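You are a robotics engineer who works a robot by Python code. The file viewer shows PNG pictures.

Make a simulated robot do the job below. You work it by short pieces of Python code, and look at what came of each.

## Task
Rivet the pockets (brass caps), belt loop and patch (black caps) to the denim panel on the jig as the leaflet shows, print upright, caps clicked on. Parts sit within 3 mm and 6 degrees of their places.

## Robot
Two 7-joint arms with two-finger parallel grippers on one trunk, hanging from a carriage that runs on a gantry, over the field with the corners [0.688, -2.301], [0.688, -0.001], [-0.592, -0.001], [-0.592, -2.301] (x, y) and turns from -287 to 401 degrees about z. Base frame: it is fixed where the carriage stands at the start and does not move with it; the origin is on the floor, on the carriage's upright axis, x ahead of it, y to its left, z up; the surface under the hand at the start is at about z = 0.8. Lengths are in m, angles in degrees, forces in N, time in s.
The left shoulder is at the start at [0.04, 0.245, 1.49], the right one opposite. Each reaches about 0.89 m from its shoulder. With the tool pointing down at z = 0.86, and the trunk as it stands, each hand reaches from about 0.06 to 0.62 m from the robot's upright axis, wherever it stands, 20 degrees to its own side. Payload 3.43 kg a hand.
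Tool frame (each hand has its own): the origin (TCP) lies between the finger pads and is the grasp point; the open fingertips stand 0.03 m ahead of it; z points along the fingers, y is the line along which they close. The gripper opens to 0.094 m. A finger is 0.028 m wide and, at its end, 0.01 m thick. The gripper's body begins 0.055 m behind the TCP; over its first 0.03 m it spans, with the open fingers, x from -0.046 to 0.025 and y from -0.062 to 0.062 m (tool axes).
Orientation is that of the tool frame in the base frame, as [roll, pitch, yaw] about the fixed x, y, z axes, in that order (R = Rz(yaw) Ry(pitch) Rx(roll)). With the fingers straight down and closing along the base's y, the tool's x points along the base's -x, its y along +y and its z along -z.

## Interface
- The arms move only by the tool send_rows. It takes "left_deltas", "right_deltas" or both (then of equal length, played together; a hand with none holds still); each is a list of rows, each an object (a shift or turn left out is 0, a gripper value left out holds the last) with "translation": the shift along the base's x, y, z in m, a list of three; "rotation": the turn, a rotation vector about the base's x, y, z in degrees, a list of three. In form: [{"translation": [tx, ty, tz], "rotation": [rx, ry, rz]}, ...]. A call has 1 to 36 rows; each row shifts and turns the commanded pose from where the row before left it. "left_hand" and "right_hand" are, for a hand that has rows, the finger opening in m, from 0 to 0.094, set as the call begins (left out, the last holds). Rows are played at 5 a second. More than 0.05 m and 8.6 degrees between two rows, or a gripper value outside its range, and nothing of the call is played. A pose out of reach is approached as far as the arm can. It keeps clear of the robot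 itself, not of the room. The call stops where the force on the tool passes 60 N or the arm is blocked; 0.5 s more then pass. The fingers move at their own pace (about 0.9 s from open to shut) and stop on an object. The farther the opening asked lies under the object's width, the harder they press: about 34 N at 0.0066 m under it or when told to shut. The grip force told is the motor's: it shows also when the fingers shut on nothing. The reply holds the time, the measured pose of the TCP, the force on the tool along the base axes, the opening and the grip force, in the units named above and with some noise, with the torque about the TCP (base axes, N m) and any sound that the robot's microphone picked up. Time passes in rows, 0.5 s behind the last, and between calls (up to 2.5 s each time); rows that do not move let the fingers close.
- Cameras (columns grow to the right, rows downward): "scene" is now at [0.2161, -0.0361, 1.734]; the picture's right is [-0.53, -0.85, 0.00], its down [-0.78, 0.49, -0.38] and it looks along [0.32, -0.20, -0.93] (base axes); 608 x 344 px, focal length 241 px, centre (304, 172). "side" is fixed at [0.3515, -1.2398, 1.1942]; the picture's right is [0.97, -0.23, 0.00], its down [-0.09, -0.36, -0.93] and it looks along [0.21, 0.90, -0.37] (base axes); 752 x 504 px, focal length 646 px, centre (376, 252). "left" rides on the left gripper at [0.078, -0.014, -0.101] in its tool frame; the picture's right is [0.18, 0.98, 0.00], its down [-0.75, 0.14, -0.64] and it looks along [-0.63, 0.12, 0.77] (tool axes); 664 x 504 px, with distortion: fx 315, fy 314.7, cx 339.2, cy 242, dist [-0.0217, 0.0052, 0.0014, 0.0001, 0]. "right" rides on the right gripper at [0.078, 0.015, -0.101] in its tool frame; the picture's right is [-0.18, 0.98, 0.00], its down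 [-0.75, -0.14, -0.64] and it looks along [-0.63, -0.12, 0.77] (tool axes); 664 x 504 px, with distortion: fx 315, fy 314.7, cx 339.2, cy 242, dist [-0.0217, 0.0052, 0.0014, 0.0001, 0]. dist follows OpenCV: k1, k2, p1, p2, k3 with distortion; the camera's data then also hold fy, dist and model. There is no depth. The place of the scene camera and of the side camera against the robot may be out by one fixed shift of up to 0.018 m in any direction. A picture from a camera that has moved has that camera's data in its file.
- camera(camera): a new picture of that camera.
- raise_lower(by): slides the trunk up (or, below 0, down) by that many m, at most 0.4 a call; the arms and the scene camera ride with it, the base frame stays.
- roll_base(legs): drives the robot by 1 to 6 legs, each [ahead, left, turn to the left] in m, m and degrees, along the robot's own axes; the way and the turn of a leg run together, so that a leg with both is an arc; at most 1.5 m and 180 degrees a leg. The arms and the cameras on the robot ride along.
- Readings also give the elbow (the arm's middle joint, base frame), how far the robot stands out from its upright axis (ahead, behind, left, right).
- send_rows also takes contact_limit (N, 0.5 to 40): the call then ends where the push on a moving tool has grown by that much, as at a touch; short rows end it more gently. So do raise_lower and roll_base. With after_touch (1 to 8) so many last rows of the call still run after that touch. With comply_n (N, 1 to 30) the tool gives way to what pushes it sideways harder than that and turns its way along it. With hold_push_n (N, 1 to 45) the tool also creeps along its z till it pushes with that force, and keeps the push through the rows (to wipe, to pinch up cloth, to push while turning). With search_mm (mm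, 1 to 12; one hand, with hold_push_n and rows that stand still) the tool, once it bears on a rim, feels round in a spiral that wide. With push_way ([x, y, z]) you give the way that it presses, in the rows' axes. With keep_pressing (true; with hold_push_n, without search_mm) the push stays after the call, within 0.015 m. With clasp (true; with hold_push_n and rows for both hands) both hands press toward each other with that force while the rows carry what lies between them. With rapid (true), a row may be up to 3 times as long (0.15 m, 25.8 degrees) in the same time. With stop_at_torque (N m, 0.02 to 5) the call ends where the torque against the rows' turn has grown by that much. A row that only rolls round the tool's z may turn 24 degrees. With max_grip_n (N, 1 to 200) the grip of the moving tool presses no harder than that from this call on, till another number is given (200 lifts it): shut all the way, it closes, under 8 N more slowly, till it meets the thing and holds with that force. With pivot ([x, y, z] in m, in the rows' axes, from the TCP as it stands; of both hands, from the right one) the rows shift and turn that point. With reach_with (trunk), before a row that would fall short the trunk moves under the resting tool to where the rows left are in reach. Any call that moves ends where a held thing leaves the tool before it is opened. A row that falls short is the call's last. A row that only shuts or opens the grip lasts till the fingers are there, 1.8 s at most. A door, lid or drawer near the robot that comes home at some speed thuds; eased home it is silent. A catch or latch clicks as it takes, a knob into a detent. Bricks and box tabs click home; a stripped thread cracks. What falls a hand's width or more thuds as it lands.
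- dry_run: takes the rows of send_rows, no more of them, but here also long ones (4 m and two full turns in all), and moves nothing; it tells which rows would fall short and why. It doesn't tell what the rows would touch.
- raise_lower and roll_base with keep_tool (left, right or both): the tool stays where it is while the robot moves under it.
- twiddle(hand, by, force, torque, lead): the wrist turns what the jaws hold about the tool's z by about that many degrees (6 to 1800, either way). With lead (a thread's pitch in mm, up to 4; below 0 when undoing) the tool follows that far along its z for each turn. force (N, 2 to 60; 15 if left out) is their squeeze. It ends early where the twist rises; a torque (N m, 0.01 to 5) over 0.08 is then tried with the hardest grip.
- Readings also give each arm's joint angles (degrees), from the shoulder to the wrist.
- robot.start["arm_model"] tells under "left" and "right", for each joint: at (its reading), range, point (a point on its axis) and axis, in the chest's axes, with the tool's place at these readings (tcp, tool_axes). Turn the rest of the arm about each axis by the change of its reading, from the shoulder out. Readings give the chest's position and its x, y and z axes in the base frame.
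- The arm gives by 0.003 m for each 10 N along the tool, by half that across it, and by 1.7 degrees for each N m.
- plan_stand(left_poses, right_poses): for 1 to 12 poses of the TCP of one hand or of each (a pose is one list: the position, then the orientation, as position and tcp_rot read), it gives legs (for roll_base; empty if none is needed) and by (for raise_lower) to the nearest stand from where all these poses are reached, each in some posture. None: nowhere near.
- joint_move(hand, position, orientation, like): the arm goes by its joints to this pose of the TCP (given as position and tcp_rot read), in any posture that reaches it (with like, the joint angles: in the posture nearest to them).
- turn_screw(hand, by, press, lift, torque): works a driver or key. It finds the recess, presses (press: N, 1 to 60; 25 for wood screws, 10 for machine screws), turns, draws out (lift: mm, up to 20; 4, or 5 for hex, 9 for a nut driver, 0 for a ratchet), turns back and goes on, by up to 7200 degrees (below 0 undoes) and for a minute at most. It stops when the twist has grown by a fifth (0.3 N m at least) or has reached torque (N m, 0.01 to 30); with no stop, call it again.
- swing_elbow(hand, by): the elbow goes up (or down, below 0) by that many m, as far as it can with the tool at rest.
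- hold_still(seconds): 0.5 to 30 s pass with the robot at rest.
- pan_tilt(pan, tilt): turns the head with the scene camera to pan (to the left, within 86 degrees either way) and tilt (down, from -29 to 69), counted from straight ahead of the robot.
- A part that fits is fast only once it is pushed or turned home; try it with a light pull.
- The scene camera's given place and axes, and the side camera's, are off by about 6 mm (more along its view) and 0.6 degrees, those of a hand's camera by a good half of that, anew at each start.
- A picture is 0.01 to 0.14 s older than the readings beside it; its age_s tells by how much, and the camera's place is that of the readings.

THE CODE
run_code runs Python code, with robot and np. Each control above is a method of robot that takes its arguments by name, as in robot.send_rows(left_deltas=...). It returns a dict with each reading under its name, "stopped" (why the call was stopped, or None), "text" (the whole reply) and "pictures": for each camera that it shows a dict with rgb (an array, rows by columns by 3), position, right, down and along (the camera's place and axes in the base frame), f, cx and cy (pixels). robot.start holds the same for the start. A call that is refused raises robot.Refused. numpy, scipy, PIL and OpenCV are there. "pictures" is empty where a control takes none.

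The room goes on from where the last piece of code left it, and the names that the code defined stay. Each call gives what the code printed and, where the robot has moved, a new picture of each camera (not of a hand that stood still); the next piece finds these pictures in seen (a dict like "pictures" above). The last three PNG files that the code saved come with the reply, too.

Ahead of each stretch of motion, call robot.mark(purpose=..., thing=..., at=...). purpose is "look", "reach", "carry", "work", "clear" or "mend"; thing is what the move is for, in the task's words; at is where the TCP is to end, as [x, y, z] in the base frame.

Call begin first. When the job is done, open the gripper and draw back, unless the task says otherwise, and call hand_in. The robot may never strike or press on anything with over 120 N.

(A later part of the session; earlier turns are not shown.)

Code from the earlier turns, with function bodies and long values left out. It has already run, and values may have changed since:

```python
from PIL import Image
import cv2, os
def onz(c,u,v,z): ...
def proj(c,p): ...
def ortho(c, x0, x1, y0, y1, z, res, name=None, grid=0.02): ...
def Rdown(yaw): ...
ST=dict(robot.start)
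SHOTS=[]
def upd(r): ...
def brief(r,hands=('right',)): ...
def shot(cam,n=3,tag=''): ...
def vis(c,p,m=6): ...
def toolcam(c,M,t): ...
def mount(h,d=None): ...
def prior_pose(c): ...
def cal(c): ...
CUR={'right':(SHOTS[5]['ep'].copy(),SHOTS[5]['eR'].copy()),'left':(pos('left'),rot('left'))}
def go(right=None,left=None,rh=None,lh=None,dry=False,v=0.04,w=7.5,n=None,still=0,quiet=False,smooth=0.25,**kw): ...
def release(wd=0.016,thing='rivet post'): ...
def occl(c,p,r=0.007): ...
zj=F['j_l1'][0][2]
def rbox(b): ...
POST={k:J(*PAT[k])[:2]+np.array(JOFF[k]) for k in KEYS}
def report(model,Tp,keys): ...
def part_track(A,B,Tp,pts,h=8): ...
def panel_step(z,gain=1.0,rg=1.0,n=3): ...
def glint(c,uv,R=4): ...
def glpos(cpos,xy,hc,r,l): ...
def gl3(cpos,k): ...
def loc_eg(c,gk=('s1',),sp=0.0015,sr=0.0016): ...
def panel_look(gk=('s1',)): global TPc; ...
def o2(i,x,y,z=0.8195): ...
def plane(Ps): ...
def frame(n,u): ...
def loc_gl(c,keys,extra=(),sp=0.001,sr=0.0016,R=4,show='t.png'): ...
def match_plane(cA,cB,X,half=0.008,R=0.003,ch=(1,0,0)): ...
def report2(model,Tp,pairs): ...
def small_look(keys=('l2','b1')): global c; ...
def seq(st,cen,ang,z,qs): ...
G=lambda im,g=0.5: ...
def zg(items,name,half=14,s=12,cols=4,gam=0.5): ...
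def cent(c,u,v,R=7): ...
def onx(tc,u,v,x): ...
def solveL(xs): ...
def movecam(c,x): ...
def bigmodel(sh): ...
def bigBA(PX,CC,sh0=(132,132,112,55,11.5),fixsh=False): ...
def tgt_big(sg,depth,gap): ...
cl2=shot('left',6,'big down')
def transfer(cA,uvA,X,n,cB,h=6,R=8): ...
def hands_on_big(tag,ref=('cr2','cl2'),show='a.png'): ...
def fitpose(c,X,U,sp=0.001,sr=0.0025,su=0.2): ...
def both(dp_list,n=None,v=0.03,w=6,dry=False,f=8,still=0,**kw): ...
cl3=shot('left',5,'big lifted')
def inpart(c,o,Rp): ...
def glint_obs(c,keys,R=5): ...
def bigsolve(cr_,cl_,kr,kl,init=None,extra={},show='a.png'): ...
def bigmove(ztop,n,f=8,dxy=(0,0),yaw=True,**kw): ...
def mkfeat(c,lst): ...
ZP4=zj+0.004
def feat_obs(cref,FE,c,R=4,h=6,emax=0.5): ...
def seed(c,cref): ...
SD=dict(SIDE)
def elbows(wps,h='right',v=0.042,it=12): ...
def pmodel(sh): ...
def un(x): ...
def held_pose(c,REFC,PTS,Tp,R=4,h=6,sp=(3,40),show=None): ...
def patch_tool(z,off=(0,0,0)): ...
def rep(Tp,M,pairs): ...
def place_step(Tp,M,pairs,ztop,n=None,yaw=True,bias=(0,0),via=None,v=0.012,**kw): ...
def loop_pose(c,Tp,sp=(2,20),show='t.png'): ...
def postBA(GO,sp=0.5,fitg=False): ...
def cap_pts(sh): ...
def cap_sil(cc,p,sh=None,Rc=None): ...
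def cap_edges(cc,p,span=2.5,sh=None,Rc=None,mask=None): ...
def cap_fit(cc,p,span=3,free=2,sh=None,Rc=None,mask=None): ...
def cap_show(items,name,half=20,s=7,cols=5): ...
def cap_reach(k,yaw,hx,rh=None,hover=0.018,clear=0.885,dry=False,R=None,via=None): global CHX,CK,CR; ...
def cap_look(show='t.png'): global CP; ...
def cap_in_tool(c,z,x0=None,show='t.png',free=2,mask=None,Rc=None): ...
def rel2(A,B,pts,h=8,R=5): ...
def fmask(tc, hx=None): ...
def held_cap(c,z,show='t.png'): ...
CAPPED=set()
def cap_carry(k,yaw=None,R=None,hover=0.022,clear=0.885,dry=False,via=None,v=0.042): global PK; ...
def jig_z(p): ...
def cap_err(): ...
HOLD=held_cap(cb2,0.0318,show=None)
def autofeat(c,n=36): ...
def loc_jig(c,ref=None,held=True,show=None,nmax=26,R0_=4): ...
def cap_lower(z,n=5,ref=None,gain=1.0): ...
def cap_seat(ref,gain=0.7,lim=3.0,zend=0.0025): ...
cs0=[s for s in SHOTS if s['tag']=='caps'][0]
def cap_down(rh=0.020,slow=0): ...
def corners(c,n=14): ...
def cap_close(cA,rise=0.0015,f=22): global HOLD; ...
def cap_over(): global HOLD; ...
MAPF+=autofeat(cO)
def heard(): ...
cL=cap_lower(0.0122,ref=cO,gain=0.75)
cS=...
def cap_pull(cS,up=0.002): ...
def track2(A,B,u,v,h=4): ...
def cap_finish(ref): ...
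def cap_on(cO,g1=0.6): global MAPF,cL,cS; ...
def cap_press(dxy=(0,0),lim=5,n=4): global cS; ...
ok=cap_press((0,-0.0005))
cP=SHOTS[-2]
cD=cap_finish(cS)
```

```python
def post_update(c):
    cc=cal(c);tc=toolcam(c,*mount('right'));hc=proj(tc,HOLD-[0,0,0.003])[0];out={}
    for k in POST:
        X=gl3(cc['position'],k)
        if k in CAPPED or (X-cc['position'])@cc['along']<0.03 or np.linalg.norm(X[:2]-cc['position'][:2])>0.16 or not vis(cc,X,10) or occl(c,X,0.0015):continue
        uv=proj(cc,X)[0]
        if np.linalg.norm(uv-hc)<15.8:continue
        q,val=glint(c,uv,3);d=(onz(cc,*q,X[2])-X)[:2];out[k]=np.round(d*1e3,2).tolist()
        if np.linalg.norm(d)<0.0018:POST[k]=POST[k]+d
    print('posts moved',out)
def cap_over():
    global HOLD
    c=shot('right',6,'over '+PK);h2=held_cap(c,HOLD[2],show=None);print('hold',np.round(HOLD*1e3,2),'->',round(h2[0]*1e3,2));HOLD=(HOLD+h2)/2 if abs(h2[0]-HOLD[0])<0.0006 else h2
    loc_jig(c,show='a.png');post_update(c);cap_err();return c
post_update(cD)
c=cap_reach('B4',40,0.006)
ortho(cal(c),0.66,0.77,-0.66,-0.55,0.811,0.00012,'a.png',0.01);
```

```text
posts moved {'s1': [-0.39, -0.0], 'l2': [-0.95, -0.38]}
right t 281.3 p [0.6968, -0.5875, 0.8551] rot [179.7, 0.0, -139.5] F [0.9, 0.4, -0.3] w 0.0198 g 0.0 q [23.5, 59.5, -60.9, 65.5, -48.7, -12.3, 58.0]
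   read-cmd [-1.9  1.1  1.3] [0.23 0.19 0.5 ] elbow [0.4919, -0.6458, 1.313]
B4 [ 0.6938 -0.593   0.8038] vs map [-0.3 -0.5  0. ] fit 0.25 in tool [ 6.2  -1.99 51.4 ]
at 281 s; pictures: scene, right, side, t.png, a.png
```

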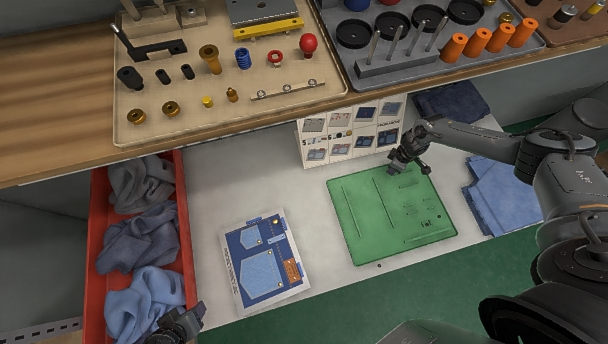

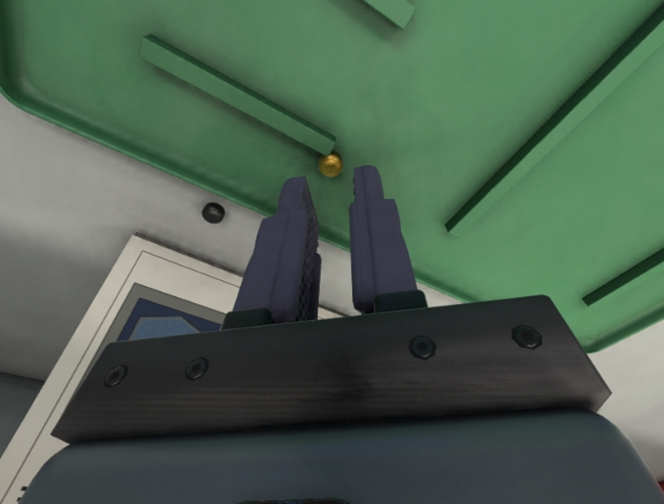

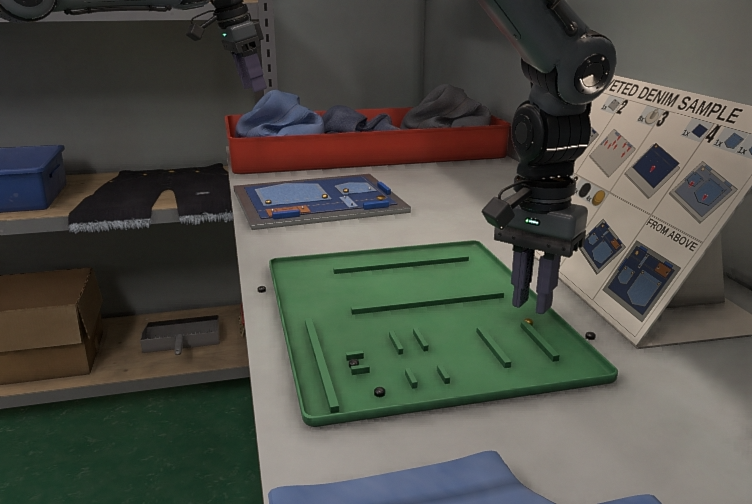

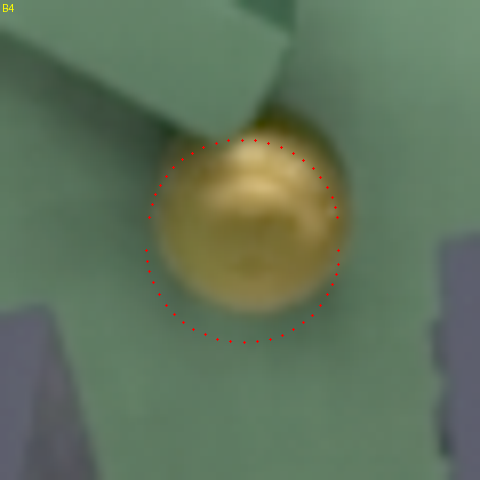

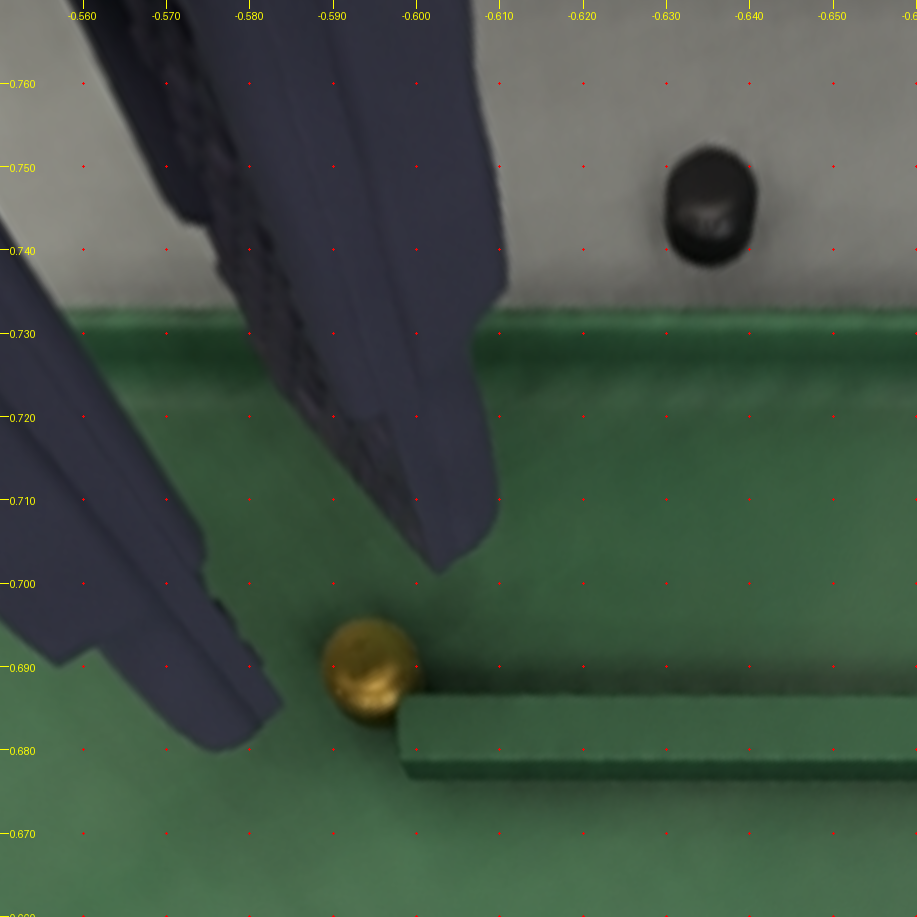

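```python
cc=cal(c);ribm=lambda q:((q[:,1]>q[:,1].mean()-7)|(q[:,0]>q[:,0].mean()+4))*1.0
p,e,ob=cap_fit(cc,[0.6917,-0.5938,0.8038],span=1.8,mask=ribm);print(p,e)
cs=shot('side',12,'B4');SD['rgb']=cs['rgb']
cap_show([(cc,p,'now'),(SD,p,'side'),(cal(cl3),p,'cl3'),(cal(cl2),p,'cl2')]+[(cal(SHOTS[i]),p,str(i)) for i in(59,60)],'a.png',half=22,s=10,cols=3)
```

```text
[ 0.69156195 -0.59355737  0.8038    ] 0.1788992611432434
at 281 s; pictures: a.png
```

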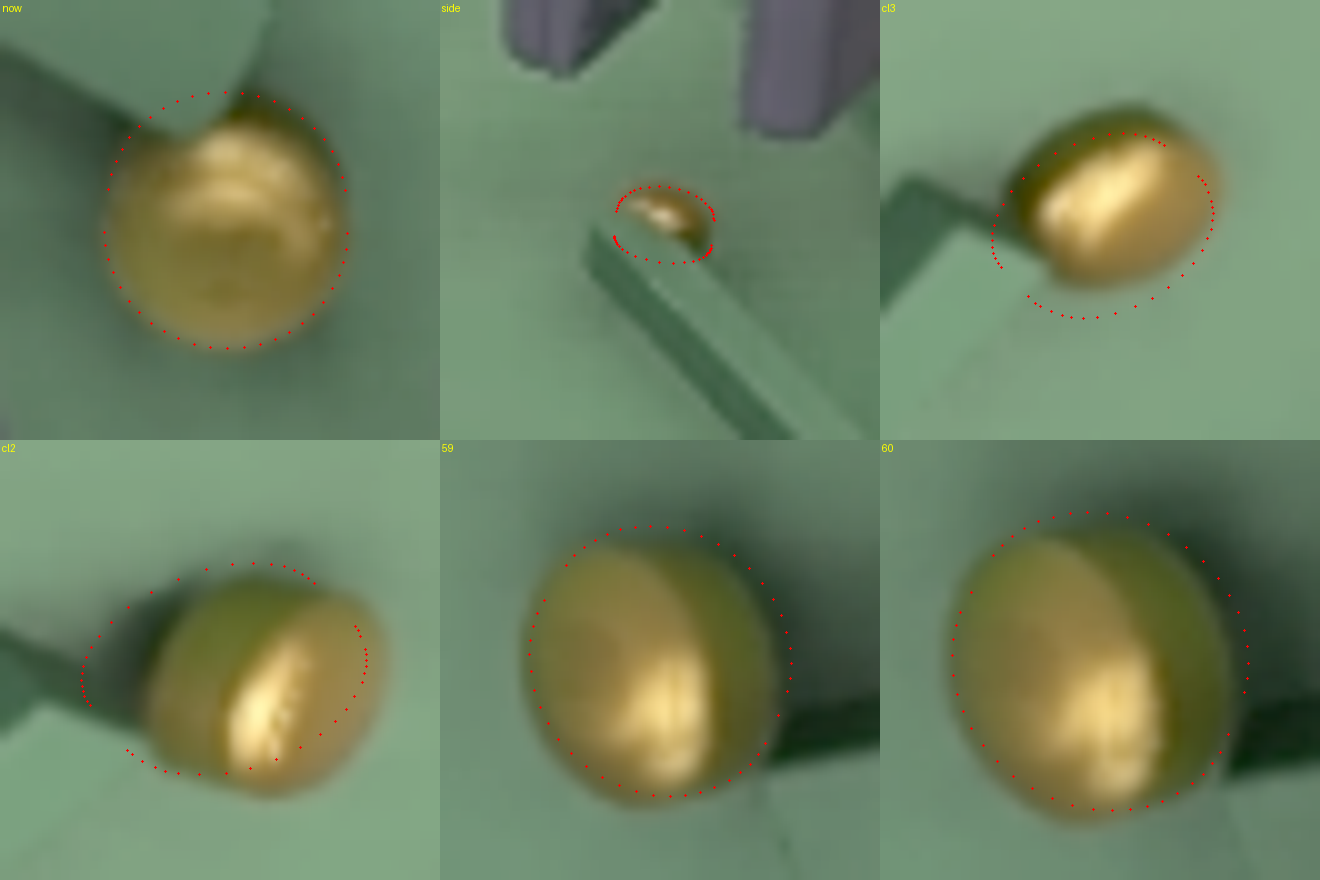

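```python
CP=p;cK4=c
def cap_carry(k,yaw=None,R=None,hover=0.021,clear=0.885,dry=False,via=None,v=0.042,away=(0,0,0)):
    global PK
    R=Rdown(yaw) if R is None else R;T=np.r_[POST[k],zj+0.004]-R@HOLD;HV=T+[0,0,hover-0.004+0.0005]
    p0=CUR['right'][0];d=HV-p0;d[2]=0;u=d/np.linalg.norm(d)
    w=[(p0+[0,0,0.016]+np.array(away),None),(np.r_[(p0+u*0.02)[:2],max(clear-0.005,p0[2]+0.035)],None)]+(via or [])+[(np.r_[(HV-u*0.03)[:2],max(clear-0.005,HV[2]+0.012)],R),(HV,R)]
    if dry: go(right=w,v=v,dry=True);elbows(w);return
    robot.mark(purpose='carry',thing=('brass' if CK[0]=='B' else 'black')+' cap',at=[float(x) for x in T]);PK=k
    go(right=w,v=v)
cA,h_,dz=cap_down()
if abs(dz)<0.0025 and ST['stopped']:
    cB=cap_close(cA,rise=0.0013);cap_carry('s1',95,dry=True)
```

```text
right t 283.6 p [0.6969, -0.59, 0.8337] rot [179.7, 0.0, -139.5] F [-0.6, 0.9, 0.2] w 0.0198 g 0.1 q [23.6, 56.3, -61.6, 60.0, -46.8, -11.2, 55.3]
STOPPED stopped in row 9 (right hand): the force on the tool changed by as much as was asked; the commanded pose now lies on the row's line, as far along as the tool got
11 rows; read-T [ 0.7 -0.2 -1.1]
cap in tool [ 6.46  0.23 31.  ] 0.21
right t 284.5 p [0.6975, -0.5879, 0.8359] rot [179.7, 0.0, -139.5] F [-0.4, 0.7, -0.3] w 0.0111 g 21.8 q [23.6, 56.6, -61.5, 60.6, -47.1, -11.5, 55.6]
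moved [0.41 1.22 2.08] n 14 rms 1.62 sd [0.02 0.02 0.03]
held cap [ 7.14  0.   33.18] [-0.1, -0.3, -0.2, -0.1, 0.0, 0.2, -0.0, 0.1, 0.2, -0.0, 0.4, 0.3, -0.1, 0.1, 0.1, 0.3, -0.0, -0.6, -0.7, -0.5]
19 every row is in reach
max elbow x [ 0.562 -0.404  1.238  0.   ] end [ 0.532 -0.256  1.256  0.   ] [ 45. -10. -79.  35. -58. -37.  40.]
at 285 s; pictures: scene, right, side, t.png
```

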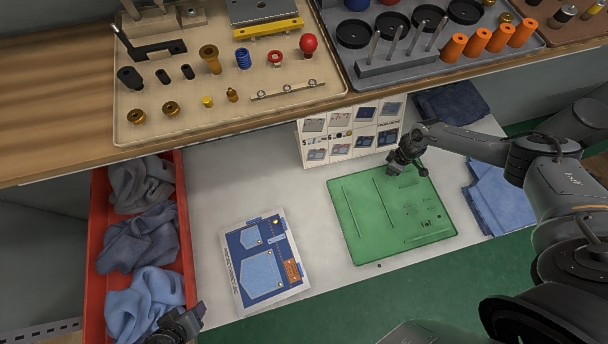

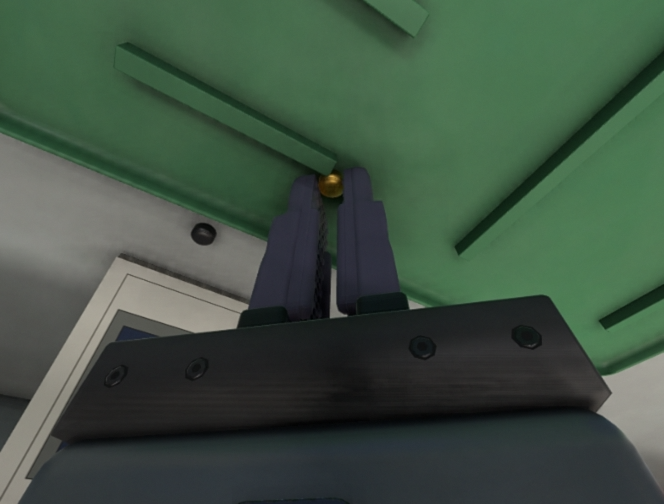

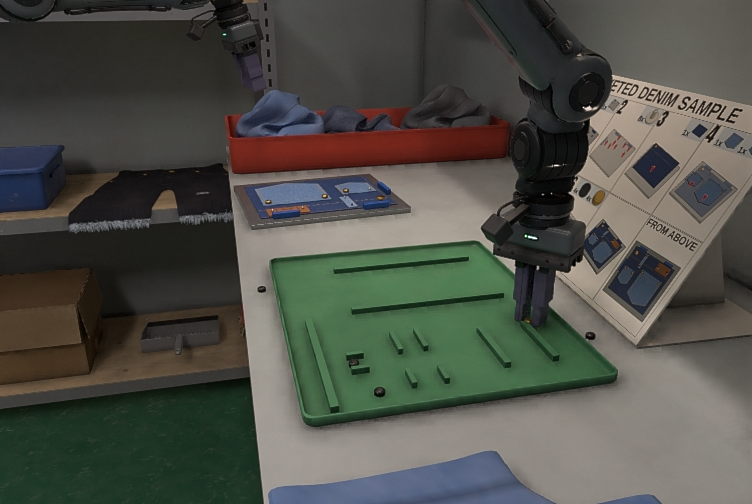

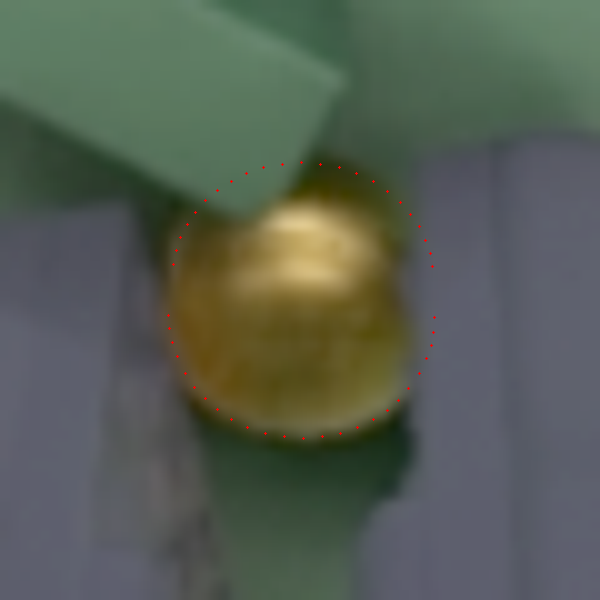

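```python
cap_carry('s1',95,away=(0.0025,0.002,0));cO=cap_over();held_cap(cO,HOLD[2],show='b.png');
```

```text
right t 288.8 p [0.6217, -0.0047, 0.867] rot [179.9, 0.1, -85.2] F [0.4, -0.6, 0.2] w 0.0111 g 21.6 q [44.7, -9.7, -76.6, 35.2, -58.0, -39.1, 38.7]
   read-cmd [0.4 1.1 0.9] [ 0.09  0.11 -0.2 ] elbow [0.5318, -0.2574, 1.2558]
held cap [ 7.64  0.   33.18] [-0.8, 0.6, 0.6, 0.4, 0.4, 0.3, 0.1, 0.1, 0.5, 0.6, 0.2, 0.0, -0.1, 0.2, 0.2, 0.4, 0.4, 0.3, 0.3, 0.3]
hold [ 7.14  0.   33.18] -> 7.64
loc [-0.9  0.9 -0.3  0.8 -0.6 -0.8] {'s1': [-0.3, 0.5], 'l2': [0.2, -0.5]} feat 26 med 0.11 bad 0
posts moved {'s1': [-0.18, -0.26], 'l2': [0.07, 0.17]}
cap-post [0.22 1.75] rim over jig 23.4 tilt [ 0.08 -0.12]
held cap [ 7.64  0.   33.18] [-0.8, 0.6, 0.6, 0.4, 0.4, 0.3, 0.1, 0.1, 0.5, 0.6, 0.2, 0.0, -0.1, 0.2, 0.2, 0.4, 0.4, 0.3, 0.3, 0.3]
at 289 s; pictures: scene, right, side, a.png, b.png
```

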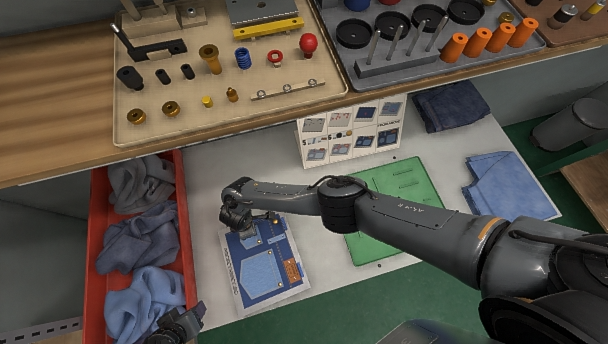

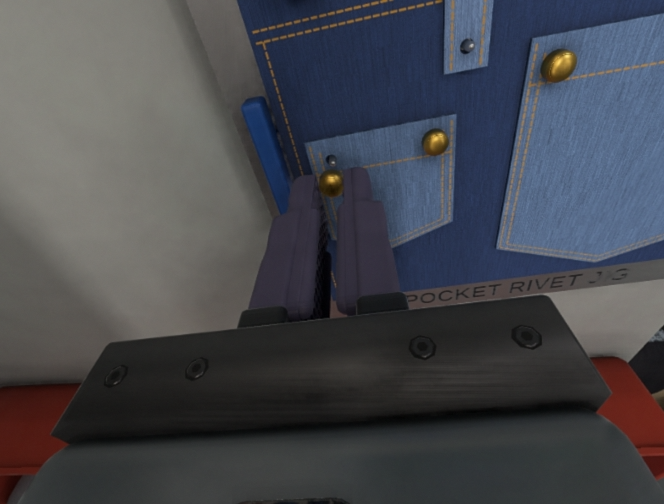

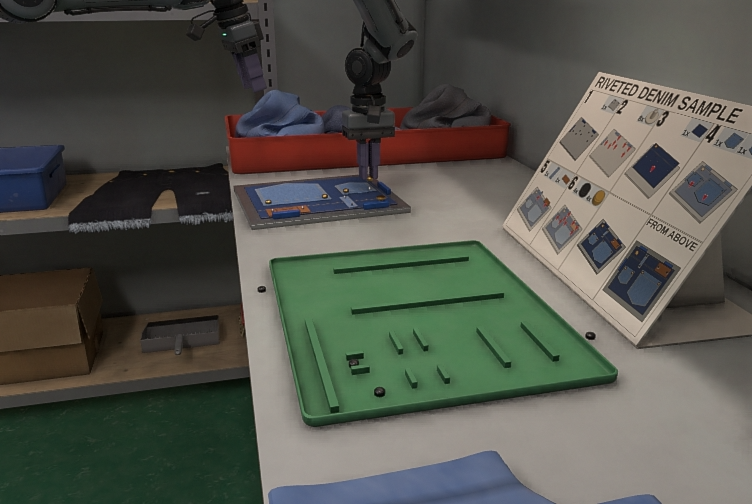

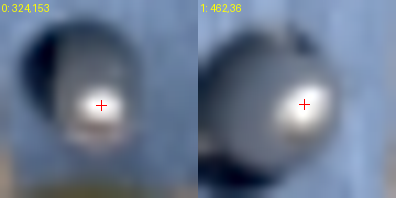

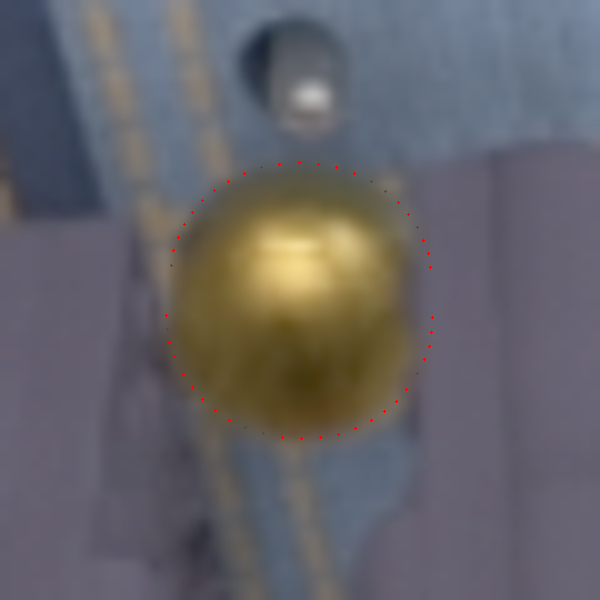

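```python
def cap_on(cO,g1=0.65):
    global MAPF,cL,cS
    MAPF+=autofeat(cO)
    cL=cap_lower(0.0122,ref=cO,gain=g1);e,z=cap_err()
    if np.linalg.norm(e)>0.0016: print('not centred');return False
    cS=cap_seat(cL,gain=0.55,lim=4.0,zend=0.0005);hd=heard();print(hd)
    if not any('snap' in x for x in hd): return False
    cap_pull(cS,up=0.0024);return True
ok=cap_on(cO)
```

```text
cap-post [0.22 1.75] rim over jig 23.4 tilt [ 0.08 -0.12]
right t 290.0 p [0.6218, -0.0067, 0.8546] rot [179.8, 0.0, -85.3] F [-0.7, 0.1, 0.7] w 0.0111 g 21.0 q [44.1, -11.1, -77.2, 31.1, -55.1, -37.6, 35.8]
   read-cmd [ 0.6 -1.4 -2.2] [-0.14  0.12 -0.01] elbow [0.5272, -0.2519, 1.2552]
loc [-1.1  0.5 -0.3  0.8 -0.3 -1.4] {'l2': [0.1, -0.0]} feat 26 med 0.07 bad 0
cap-post [-0.81 -0.39] rim over jig 9.83 tilt [ 0.12 -0.05]
cap-post [-0.81 -0.39] rim over jig 9.83 tilt [ 0.12 -0.05]
cap-post [-0.81 -0.39] rim over jig 9.83 tilt [ 0.12 -0.05]
right t 292.1 p [0.6209, -0.0061, 0.8481] rot [179.9, 0.1, -85.3] F [0.3, 1.2, -0.5] w 0.0111 g 21.1 q [43.9, -12.1, -77.4, 28.7, -53.6, -36.8, 34.1]
STOPPED stopped in row 8 (right hand): the force on the tool changed by as much as was asked; the commanded pose now lies on the row's line, as far along as the tool got
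  > heard: snap
9 rows [0.05, 0.01, -0.01]
loc [-0.5  0.1 -0.2  0.7 -0.  -0.8] {'l2': [0.1, 0.0]} feat 26 med 0.1 bad 2
cap-post [-0.31 -0.37] rim over jig 3.94 tilt [ 0.07 -0.13]
held cap [ 7.46  0.   33.18] [-0.7, -0.7, -0.7, -0.6, -0.4, -0.3, -0.7, -0.2, -0.5, -0.5, -0.1, -0.3, -0.3, -0.1, -0.3, -0.4, -0.4, -0.2, -0.2, -0.2]
[ 7.46  0.   33.18]
['heard: snap']
F [0.46, 0.73, -1.03] [0.2, 1.9, -1.3] None []
hand rose (readings) 0.7 | cap against the denim [-0.21  0.13  0.55] tilt [0.2 0.2 0. ] n 14
side px {'corner p': [-0.0, 0.01], 'corner button': [-1.38, -0.04], 'button': [-0.17, -0.48], 'jig': [-0.0, 0.0]}
at 293 s; pictures: scene, right, side, t.png
```

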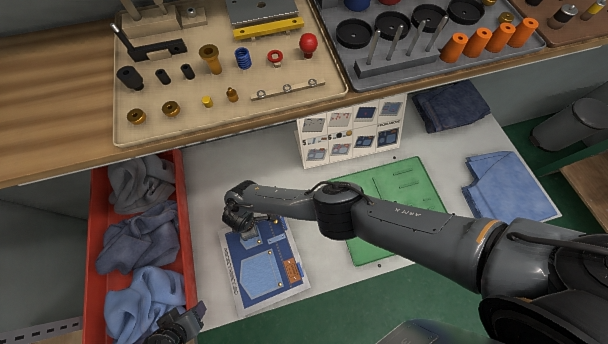

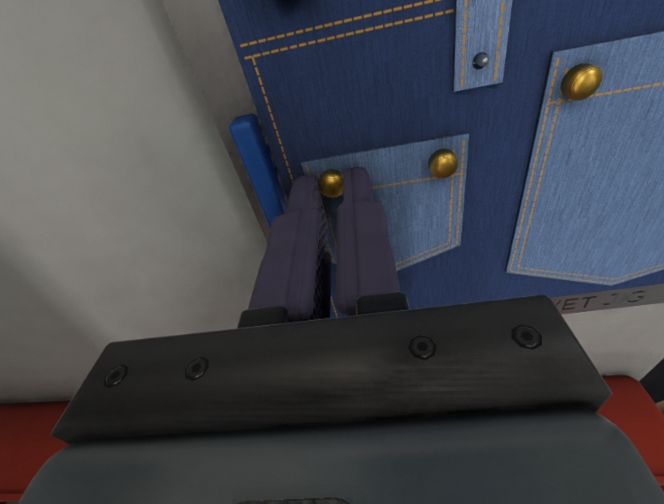

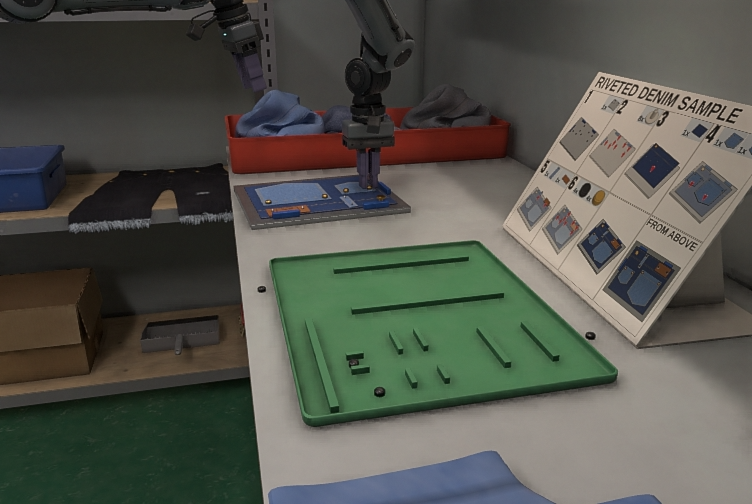

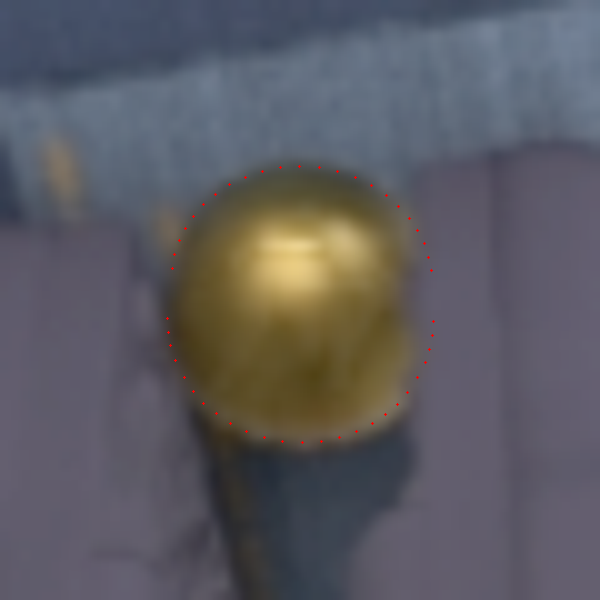

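```python
cD=cap_finish(cS);post_update(cD)
cap_reach('K1',175,0.005,dry=True)
c=cap_reach('K1',175,0.005)
```

```text
F [-0.5, 0.2, 2.2] None []
open 0.0202 None
loc [-1.   0.8 -0.8  0.6  0.4 -1.2] {'l2': [0.0, -0.3]} feat 26 med 0.1 bad 1
panel against start {'corner p': [0.48, -0.04], 'corner button': [0.5, -0.01], 'button': [0.44, 0.04], 'jig': [-0.03, -0.0]}
cap on post [-0.31 -0.3 ] 0.25
posts moved {'l2': [-0.01, 0.09]}
17 every row is in reach
max elbow x [ 0.547 -0.434  1.225  0.   ] end [ 0.476 -0.644  1.294  0.   ] [  26.   58. -112.  112.  -10.  -50.  -50.]
right t 298.9 p [0.3716, -0.4099, 0.8478] rot [179.9, 0.2, -5.0] F [-0.8, -0.3, -0.2] w 0.0202 g 0.2 q [35.0, 54.0, -123.9, 110.1, -9.7, -48.7, -42.6]
   read-cmd [ 1.6  0.4 -2. ] [-0.08  0.21  0.  ] elbow [0.5052, -0.6222, 1.2991]
K1 [ 0.3776 -0.4103  0.7998] vs map [2.6 0.4 0. ] fit 0.3 in tool [ 4.98 -0.06 48.36]
at 299 s; pictures: scene, right, side, t.png
```

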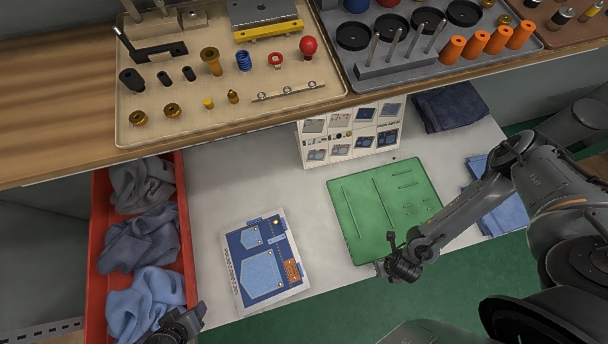

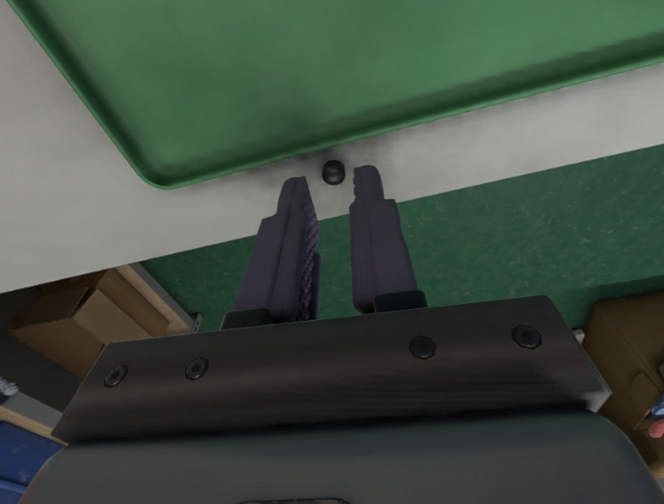

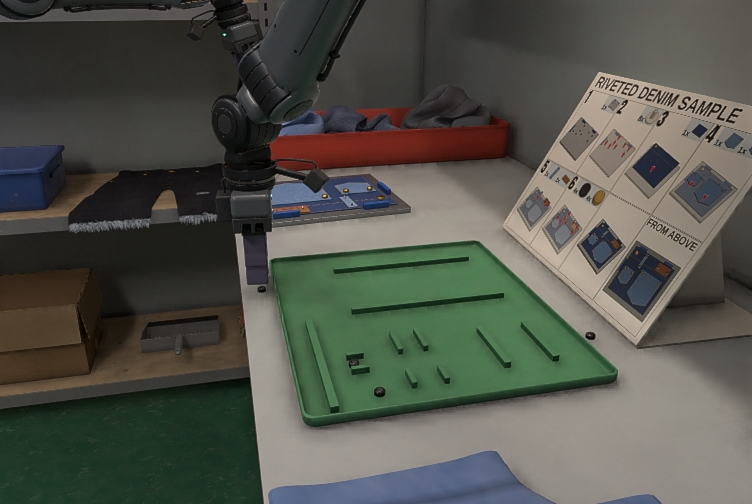

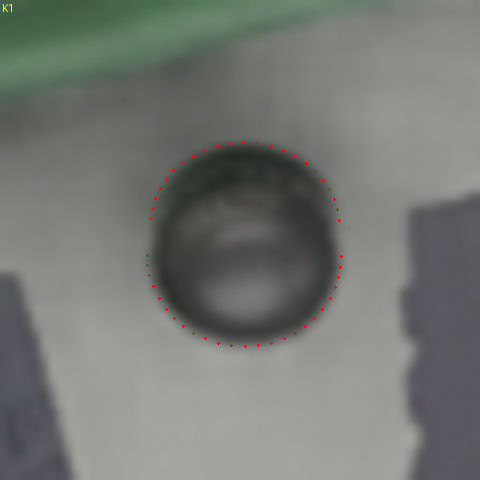

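```python
def corners(c,n=14):
    cc=cal(c);g=cv2.GaussianBlur(c['rgb'].astype(np.float32).mean(2),(0,0),0.8);E=cv2.cornerEigenValsAndVecs(g,13,3)[...,:2];out=[]
    for u,v in cv2.goodFeaturesToTrack(g,400,0.0003,10,blockSize=7)[:,0]:
        e=E[int(v),int(u)]
        if not(16<u<648 and 16<v<330) or np.hypot(u-331,v-190)<40 or e.min()<0.12*e.max() or e.min()<1.5:continue
        X=onz(cc,u,v,0.807)
        if not(0.36<X[0]<0.80) or occl(c,X,0.012) or np.linalg.norm(X-cc['position'])>0.3:continue
        out.append((float(u),float(v),0.807))
        if len(out)>=n:break
    return out
cA,h_,dz=cap_down()
if abs(dz)<0.0028 and abs(h_[1])<0.003 and ST['stopped']:
    cB=cap_close(cA,rise=0.0012);print(corners(cA),np.round((prior_pose(cB)[0]-prior_pose(cA)[0])*1e3,1))
    if 0.0100<ST['right_gripper_width']<0.0122: cap_carry('p2',185);cO=cap_over()
```

```text
right t 301.4 p [0.371, -0.4102, 0.8283] rot [179.9, 0.2, -5.0] F [0.3, 0.0, -0.1] w 0.0199 g 0.1 q [33.5, 51.7, -123.7, 106.1, -8.5, -47.1, -42.7]
STOPPED stopped in row 10 (right hand): the force on the tool changed by as much as was asked; the commanded pose now lies on the row's line, as far along as the tool got
10 rows; read-T [-1.7 -0.4 -2.5]
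cap in tool [ 5.01e+00 -2.00e-02  3.10e+01] 0.21
right t 302.3 p [0.3712, -0.4097, 0.8321] rot [179.9, 0.2, -5.0] F [0.4, 0.2, -0.1] w 0.0111 g 21.3 q [33.5, 51.8, -123.7, 106.3, -8.5, -47.2, -42.7]
rise assumed 0 None
held cap [ 4.87  0.   32.1 ] [0.5, 0.5, 0.5, 0.4, 0.2, 0.2, 0.2, 0.1, 0.1, 0.0, 0.1, 0.1, 0.2, 0.3, 0.1, 0.1, 0.1, 0.1, 0.4, 0.5]
[] [ 0.3 -0.2  3.3]
right t 305.2 p [0.4129, -0.1096, 0.8651] rot [-179.9, -0.3, 4.9] F [0.6, 0.6, 0.4] w 0.011 g 21.1 q [33.4, 10.4, -95.6, 84.9, -62.5, -53.3, -15.5]
   read-cmd [-1.5 -0.3  0.1] [ 0.13 -0.29 -0.1 ] elbow [0.5119, -0.3828, 1.2032]
held cap [ 4.9  0.  32.1] [0.4, 0.6, 0.5, 0.3, 0.3, 0.2, 0.3, 0.2, 0.2, 0.1, 0.1, 0.2, 0.3, 0.3, 0.3, 0.2, 0.1, 0.0, 0.5, 0.6]
hold [ 4.87  0.   32.1 ] -> 4.9
loc [-1.1  0.5 -0.2 -0.8 -0.2 -1.5] {'p1': [-0.6, -2.3], 'p2': [-0.4, -1.6]} feat 26 med 0.11 bad 0
posts moved {'p1': [-0.78, -0.11], 'p2': [-0.9, -0.11]}
cap-post [-0.08  0.55] rim over jig 21.25 tilt [-0.26 -0.11]
at 305 s; pictures: scene, right, side, t.png, a.png
```

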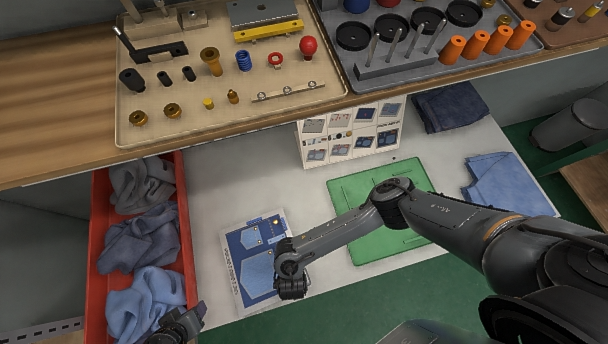

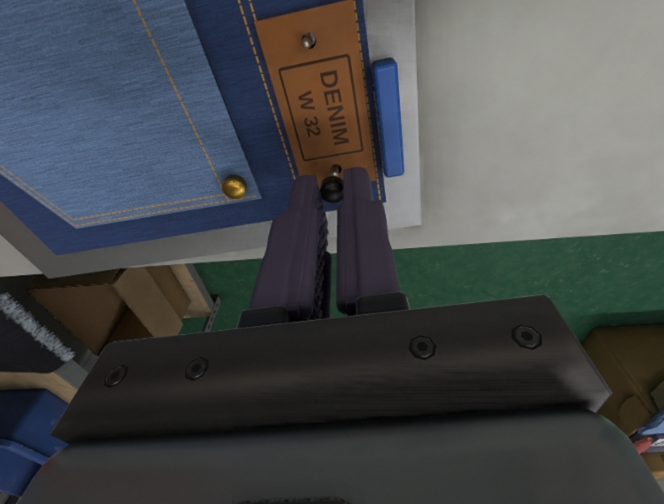

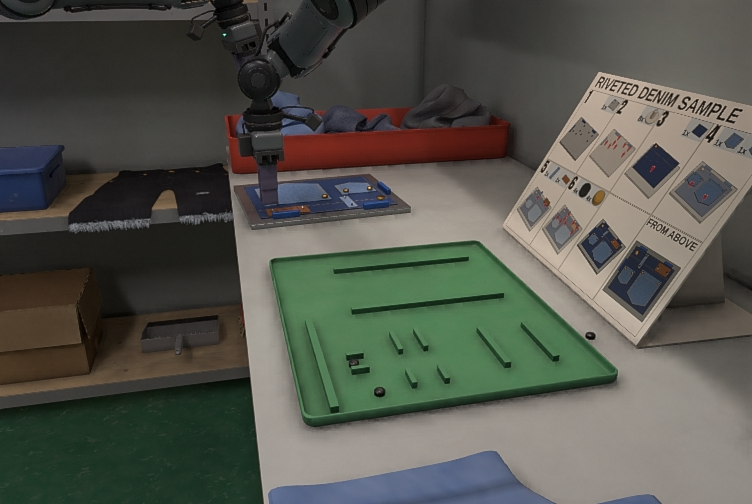

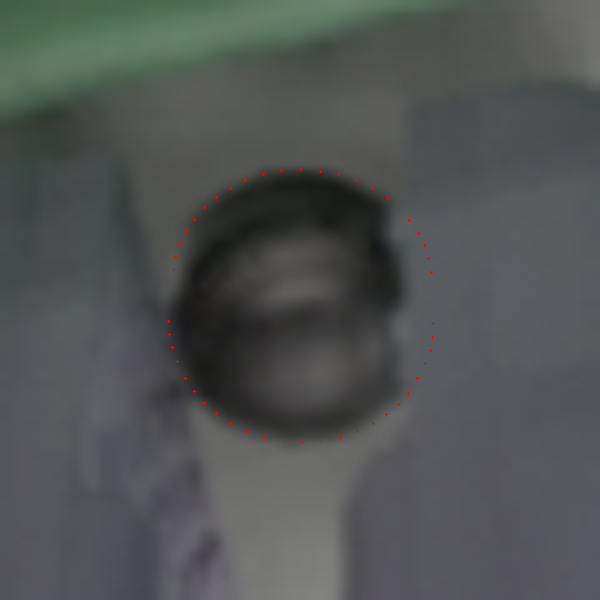

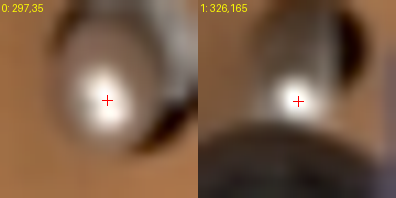

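```python
ok=cap_on(cO,g1=0.4)
```

```text
cap-post [-0.08  0.55] rim over jig 21.25 tilt [-0.26 -0.11]
right t 306.4 p [0.4141, -0.1105, 0.8547] rot [-180.0, -0.3, 4.9] F [-0.2, 1.0, -0.5] w 0.011 g 20.5 q [33.3, 10.3, -96.7, 83.3, -59.7, -52.5, -17.7]
   read-cmd [ 0.8 -1.3 -1. ] [-0.08 -0.04  0.03] elbow [0.5079, -0.3827, 1.2019]
loc [-0.5  0.9  0.  -0.1 -0.3 -0.2] {'p1': [-0.1, -0.0]} feat 26 med 0.06 bad 0
cap-post [ 0.76 -0.68] rim over jig 11.08 tilt [-0.26 -0.08]
cap-post [ 0.76 -0.68] rim over jig 11.08 tilt [-0.26 -0.08]
cap-post [ 0.76 -0.68] rim over jig 11.08 tilt [-0.26 -0.08]
right t 308.6 p [0.4127, -0.1086, 0.8464] rot [-180.0, -0.3, 4.9] F [0.0, -0.1, 0.7] w 0.011 g 20.8 q [33.2, 9.7, -97.5, 81.7, -57.8, -52.0, -19.0]
STOPPED stopped in row 9 (right hand): the force on the tool changed by as much as was asked; the commanded pose now lies on the row's line, as far along as the tool got
  > heard: snap
10 rows [0.02, 0.0, -0.02]
loc [-0.5 -0.4  0.3  0.3 -1.2  2.1] {'p1': [-1.3, 0.6]} feat 26 med 0.19 bad 3
cap-post [-0.33  0.36] rim over jig 4.04 tilt [-0.32 -0.07]
held cap [ 4.87  0.   32.1 ] [0.4, 0.6, 0.7, 0.5, 0.5, 0.3, 0.1, 0.2, 0.2, 0.2, 0.1, 0.2, 0.3, 0.2, 0.1, 0.0, 0.1, 0.2, 0.5, 0.6]
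[ 4.87  0.   32.1 ]
['heard: snap']
F [-0.25, 0.31, -0.46] [0.3, -0.1, -0.7] None []
hand rose (readings) 3.2 | cap against the denim [-0.06 -0.07  0.66] tilt [ 0.23 -0.13 -0.11] n 14
side px {'corner p': [0.47, -1.01], 'corner button': [0.27, -0.11], 'button': [0.47, -0.39], 'jig': [0.0, 0.0]}
at 310 s; pictures: scene, right, side, t.png
```

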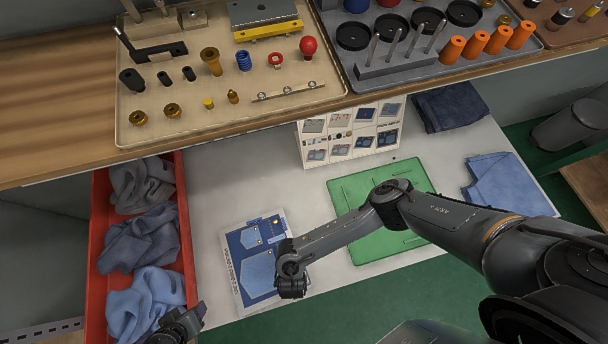

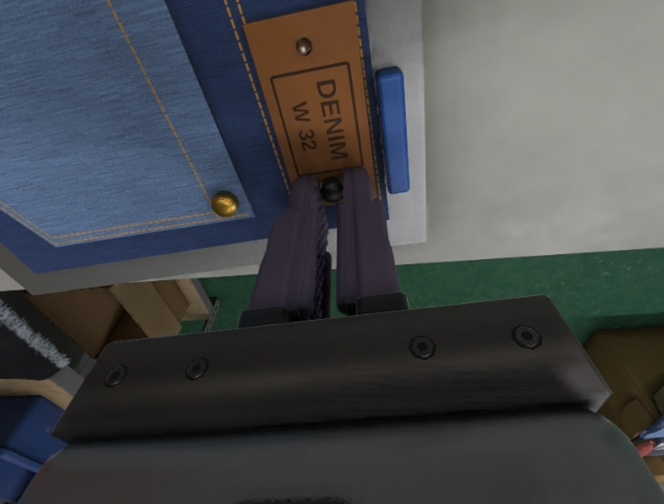

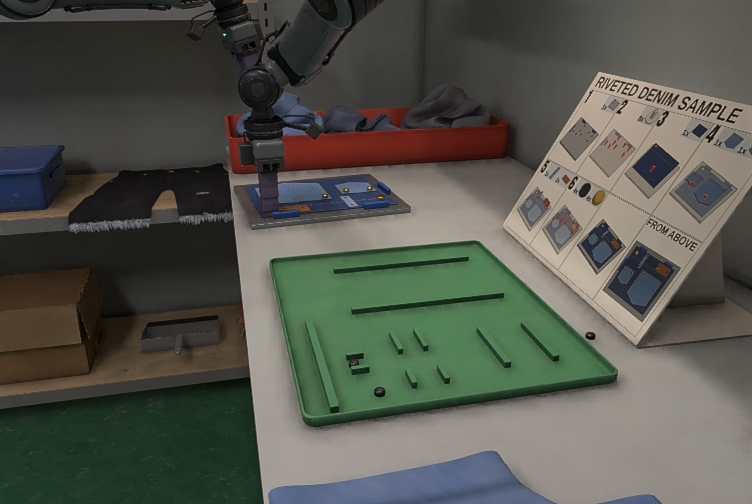

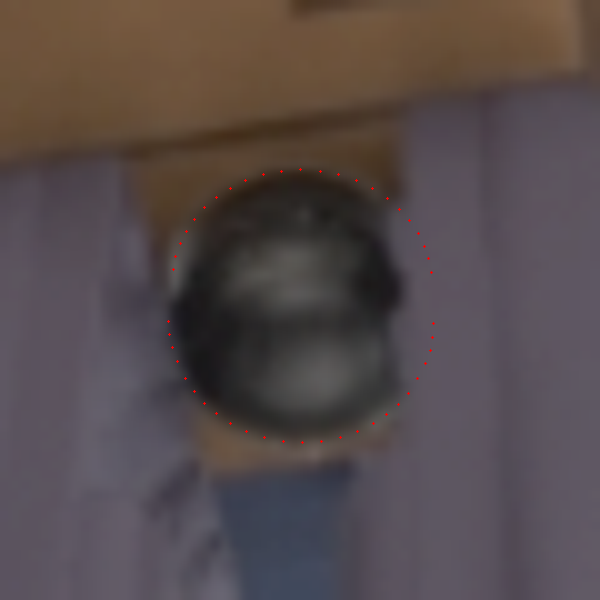

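```python
def cap_finish(ref,dxy=(0,0)):
    rows=[{'translation':[float(dxy[0]),float(dxy[1]),-0.001]}]+[{'translation':[0,0,-0.001]}]*4
    r=upd(robot.send_rows(right_deltas=rows,contact_limit=3));print('F',r['right_wrist_force'],r['stopped'],heard())
    release(0.020,('brass' if CK[0]=='B' else 'black')+' cap');CAPPED.add(PK)
    c=shot('right',6,PK+' done');loc_jig(c,ref);s1=shot('side',10,'done')
    print('panel against start',{nm:np.round(track2(cs0,s1,u,v),2).tolist() for nm,(u,v) in {'corner p':(262,217),'corner button':(394,204),'button':(380,198),'jig':(252,227)}.items()})
    cc=cal(c);p,e,_=cap_fit(cc,np.r_[POST[PK],ZP4]);print('cap on post',np.round((p[:2]-POST[PK])*1e3,2),round(e,2));return c
cD=cap_finish(cS,(-0.0006,0));post_update(cD)
```

```text
F [-0.6, 0.4, 0.8] stopped in row 5 (right hand): the force on the tool changed by as much as was asked; the commanded pose now lies on the row's line, as far along as the tool got []
open 0.0199 None
loc [-1.  -0.5  1.3 -4.6 -4.   2.2] {'p1': [-1.7, 2.8]} feat 26 med 0.48 bad 5
panel against start {'corner p': [0.48, -0.18], 'corner button': [0.34, 0.03], 'button': [0.31, -0.18], 'jig': [-0.01, 0.01]}
cap on post [-0.44  0.13] 0.2
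posts moved {'p1': [0.87, -0.7]}
at 312 s; pictures: scene, right, side
```

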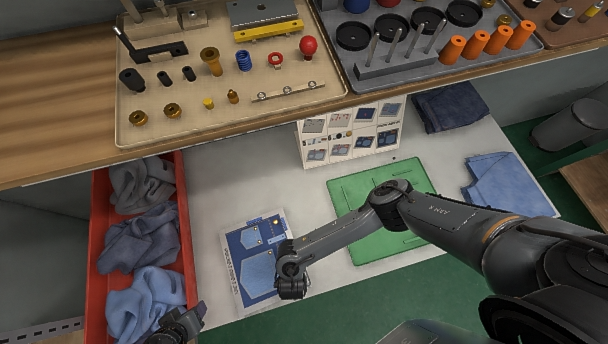

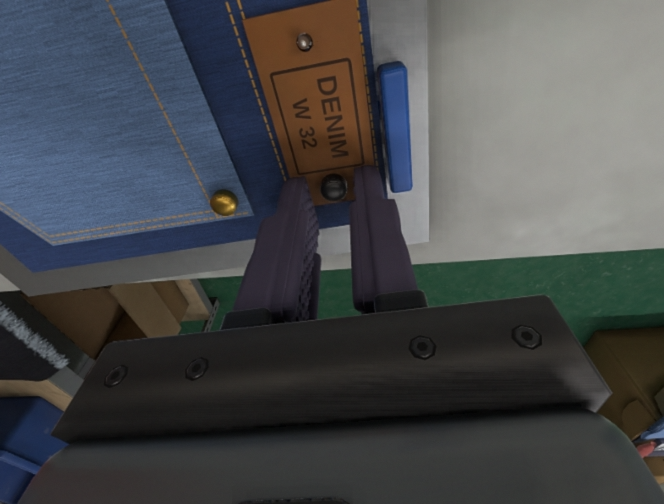

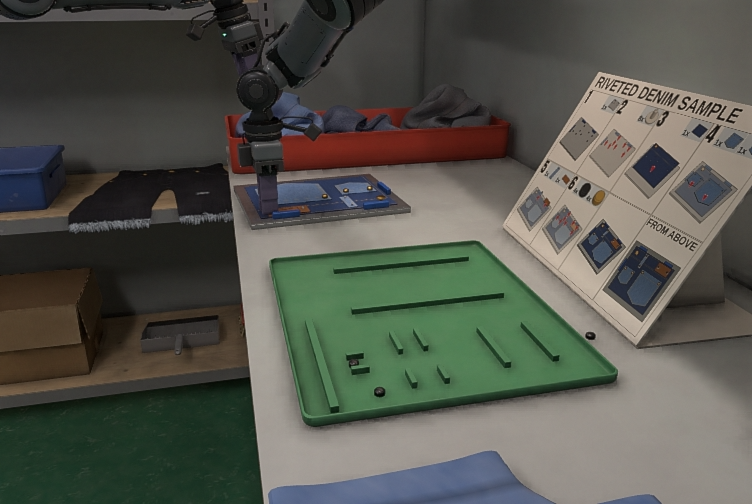

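```python
I=Image.new('RGB',(1400,1000))
for i,c_ in enumerate((cS,cD)): I.paste(Image.fromarray(G(c_['rgb'],0.7)).crop((260,0,435,250)).resize((700,1000),Image.BICUBIC),(700*i,0))
I.save('a.png')
s1=SHOTS[-1];I=Image.new('RGB',(1400,1050))
for i,c_ in enumerate((cs0,s1)): I.paste(Image.fromarray(G(c_['rgb'],0.7)).crop((235,170,410,235)).resize((1400,520),Image.BICUBIC),(0,525*i))
I.save('b.png')
```

```text
at 312 s; pictures: a.png, b.png
```

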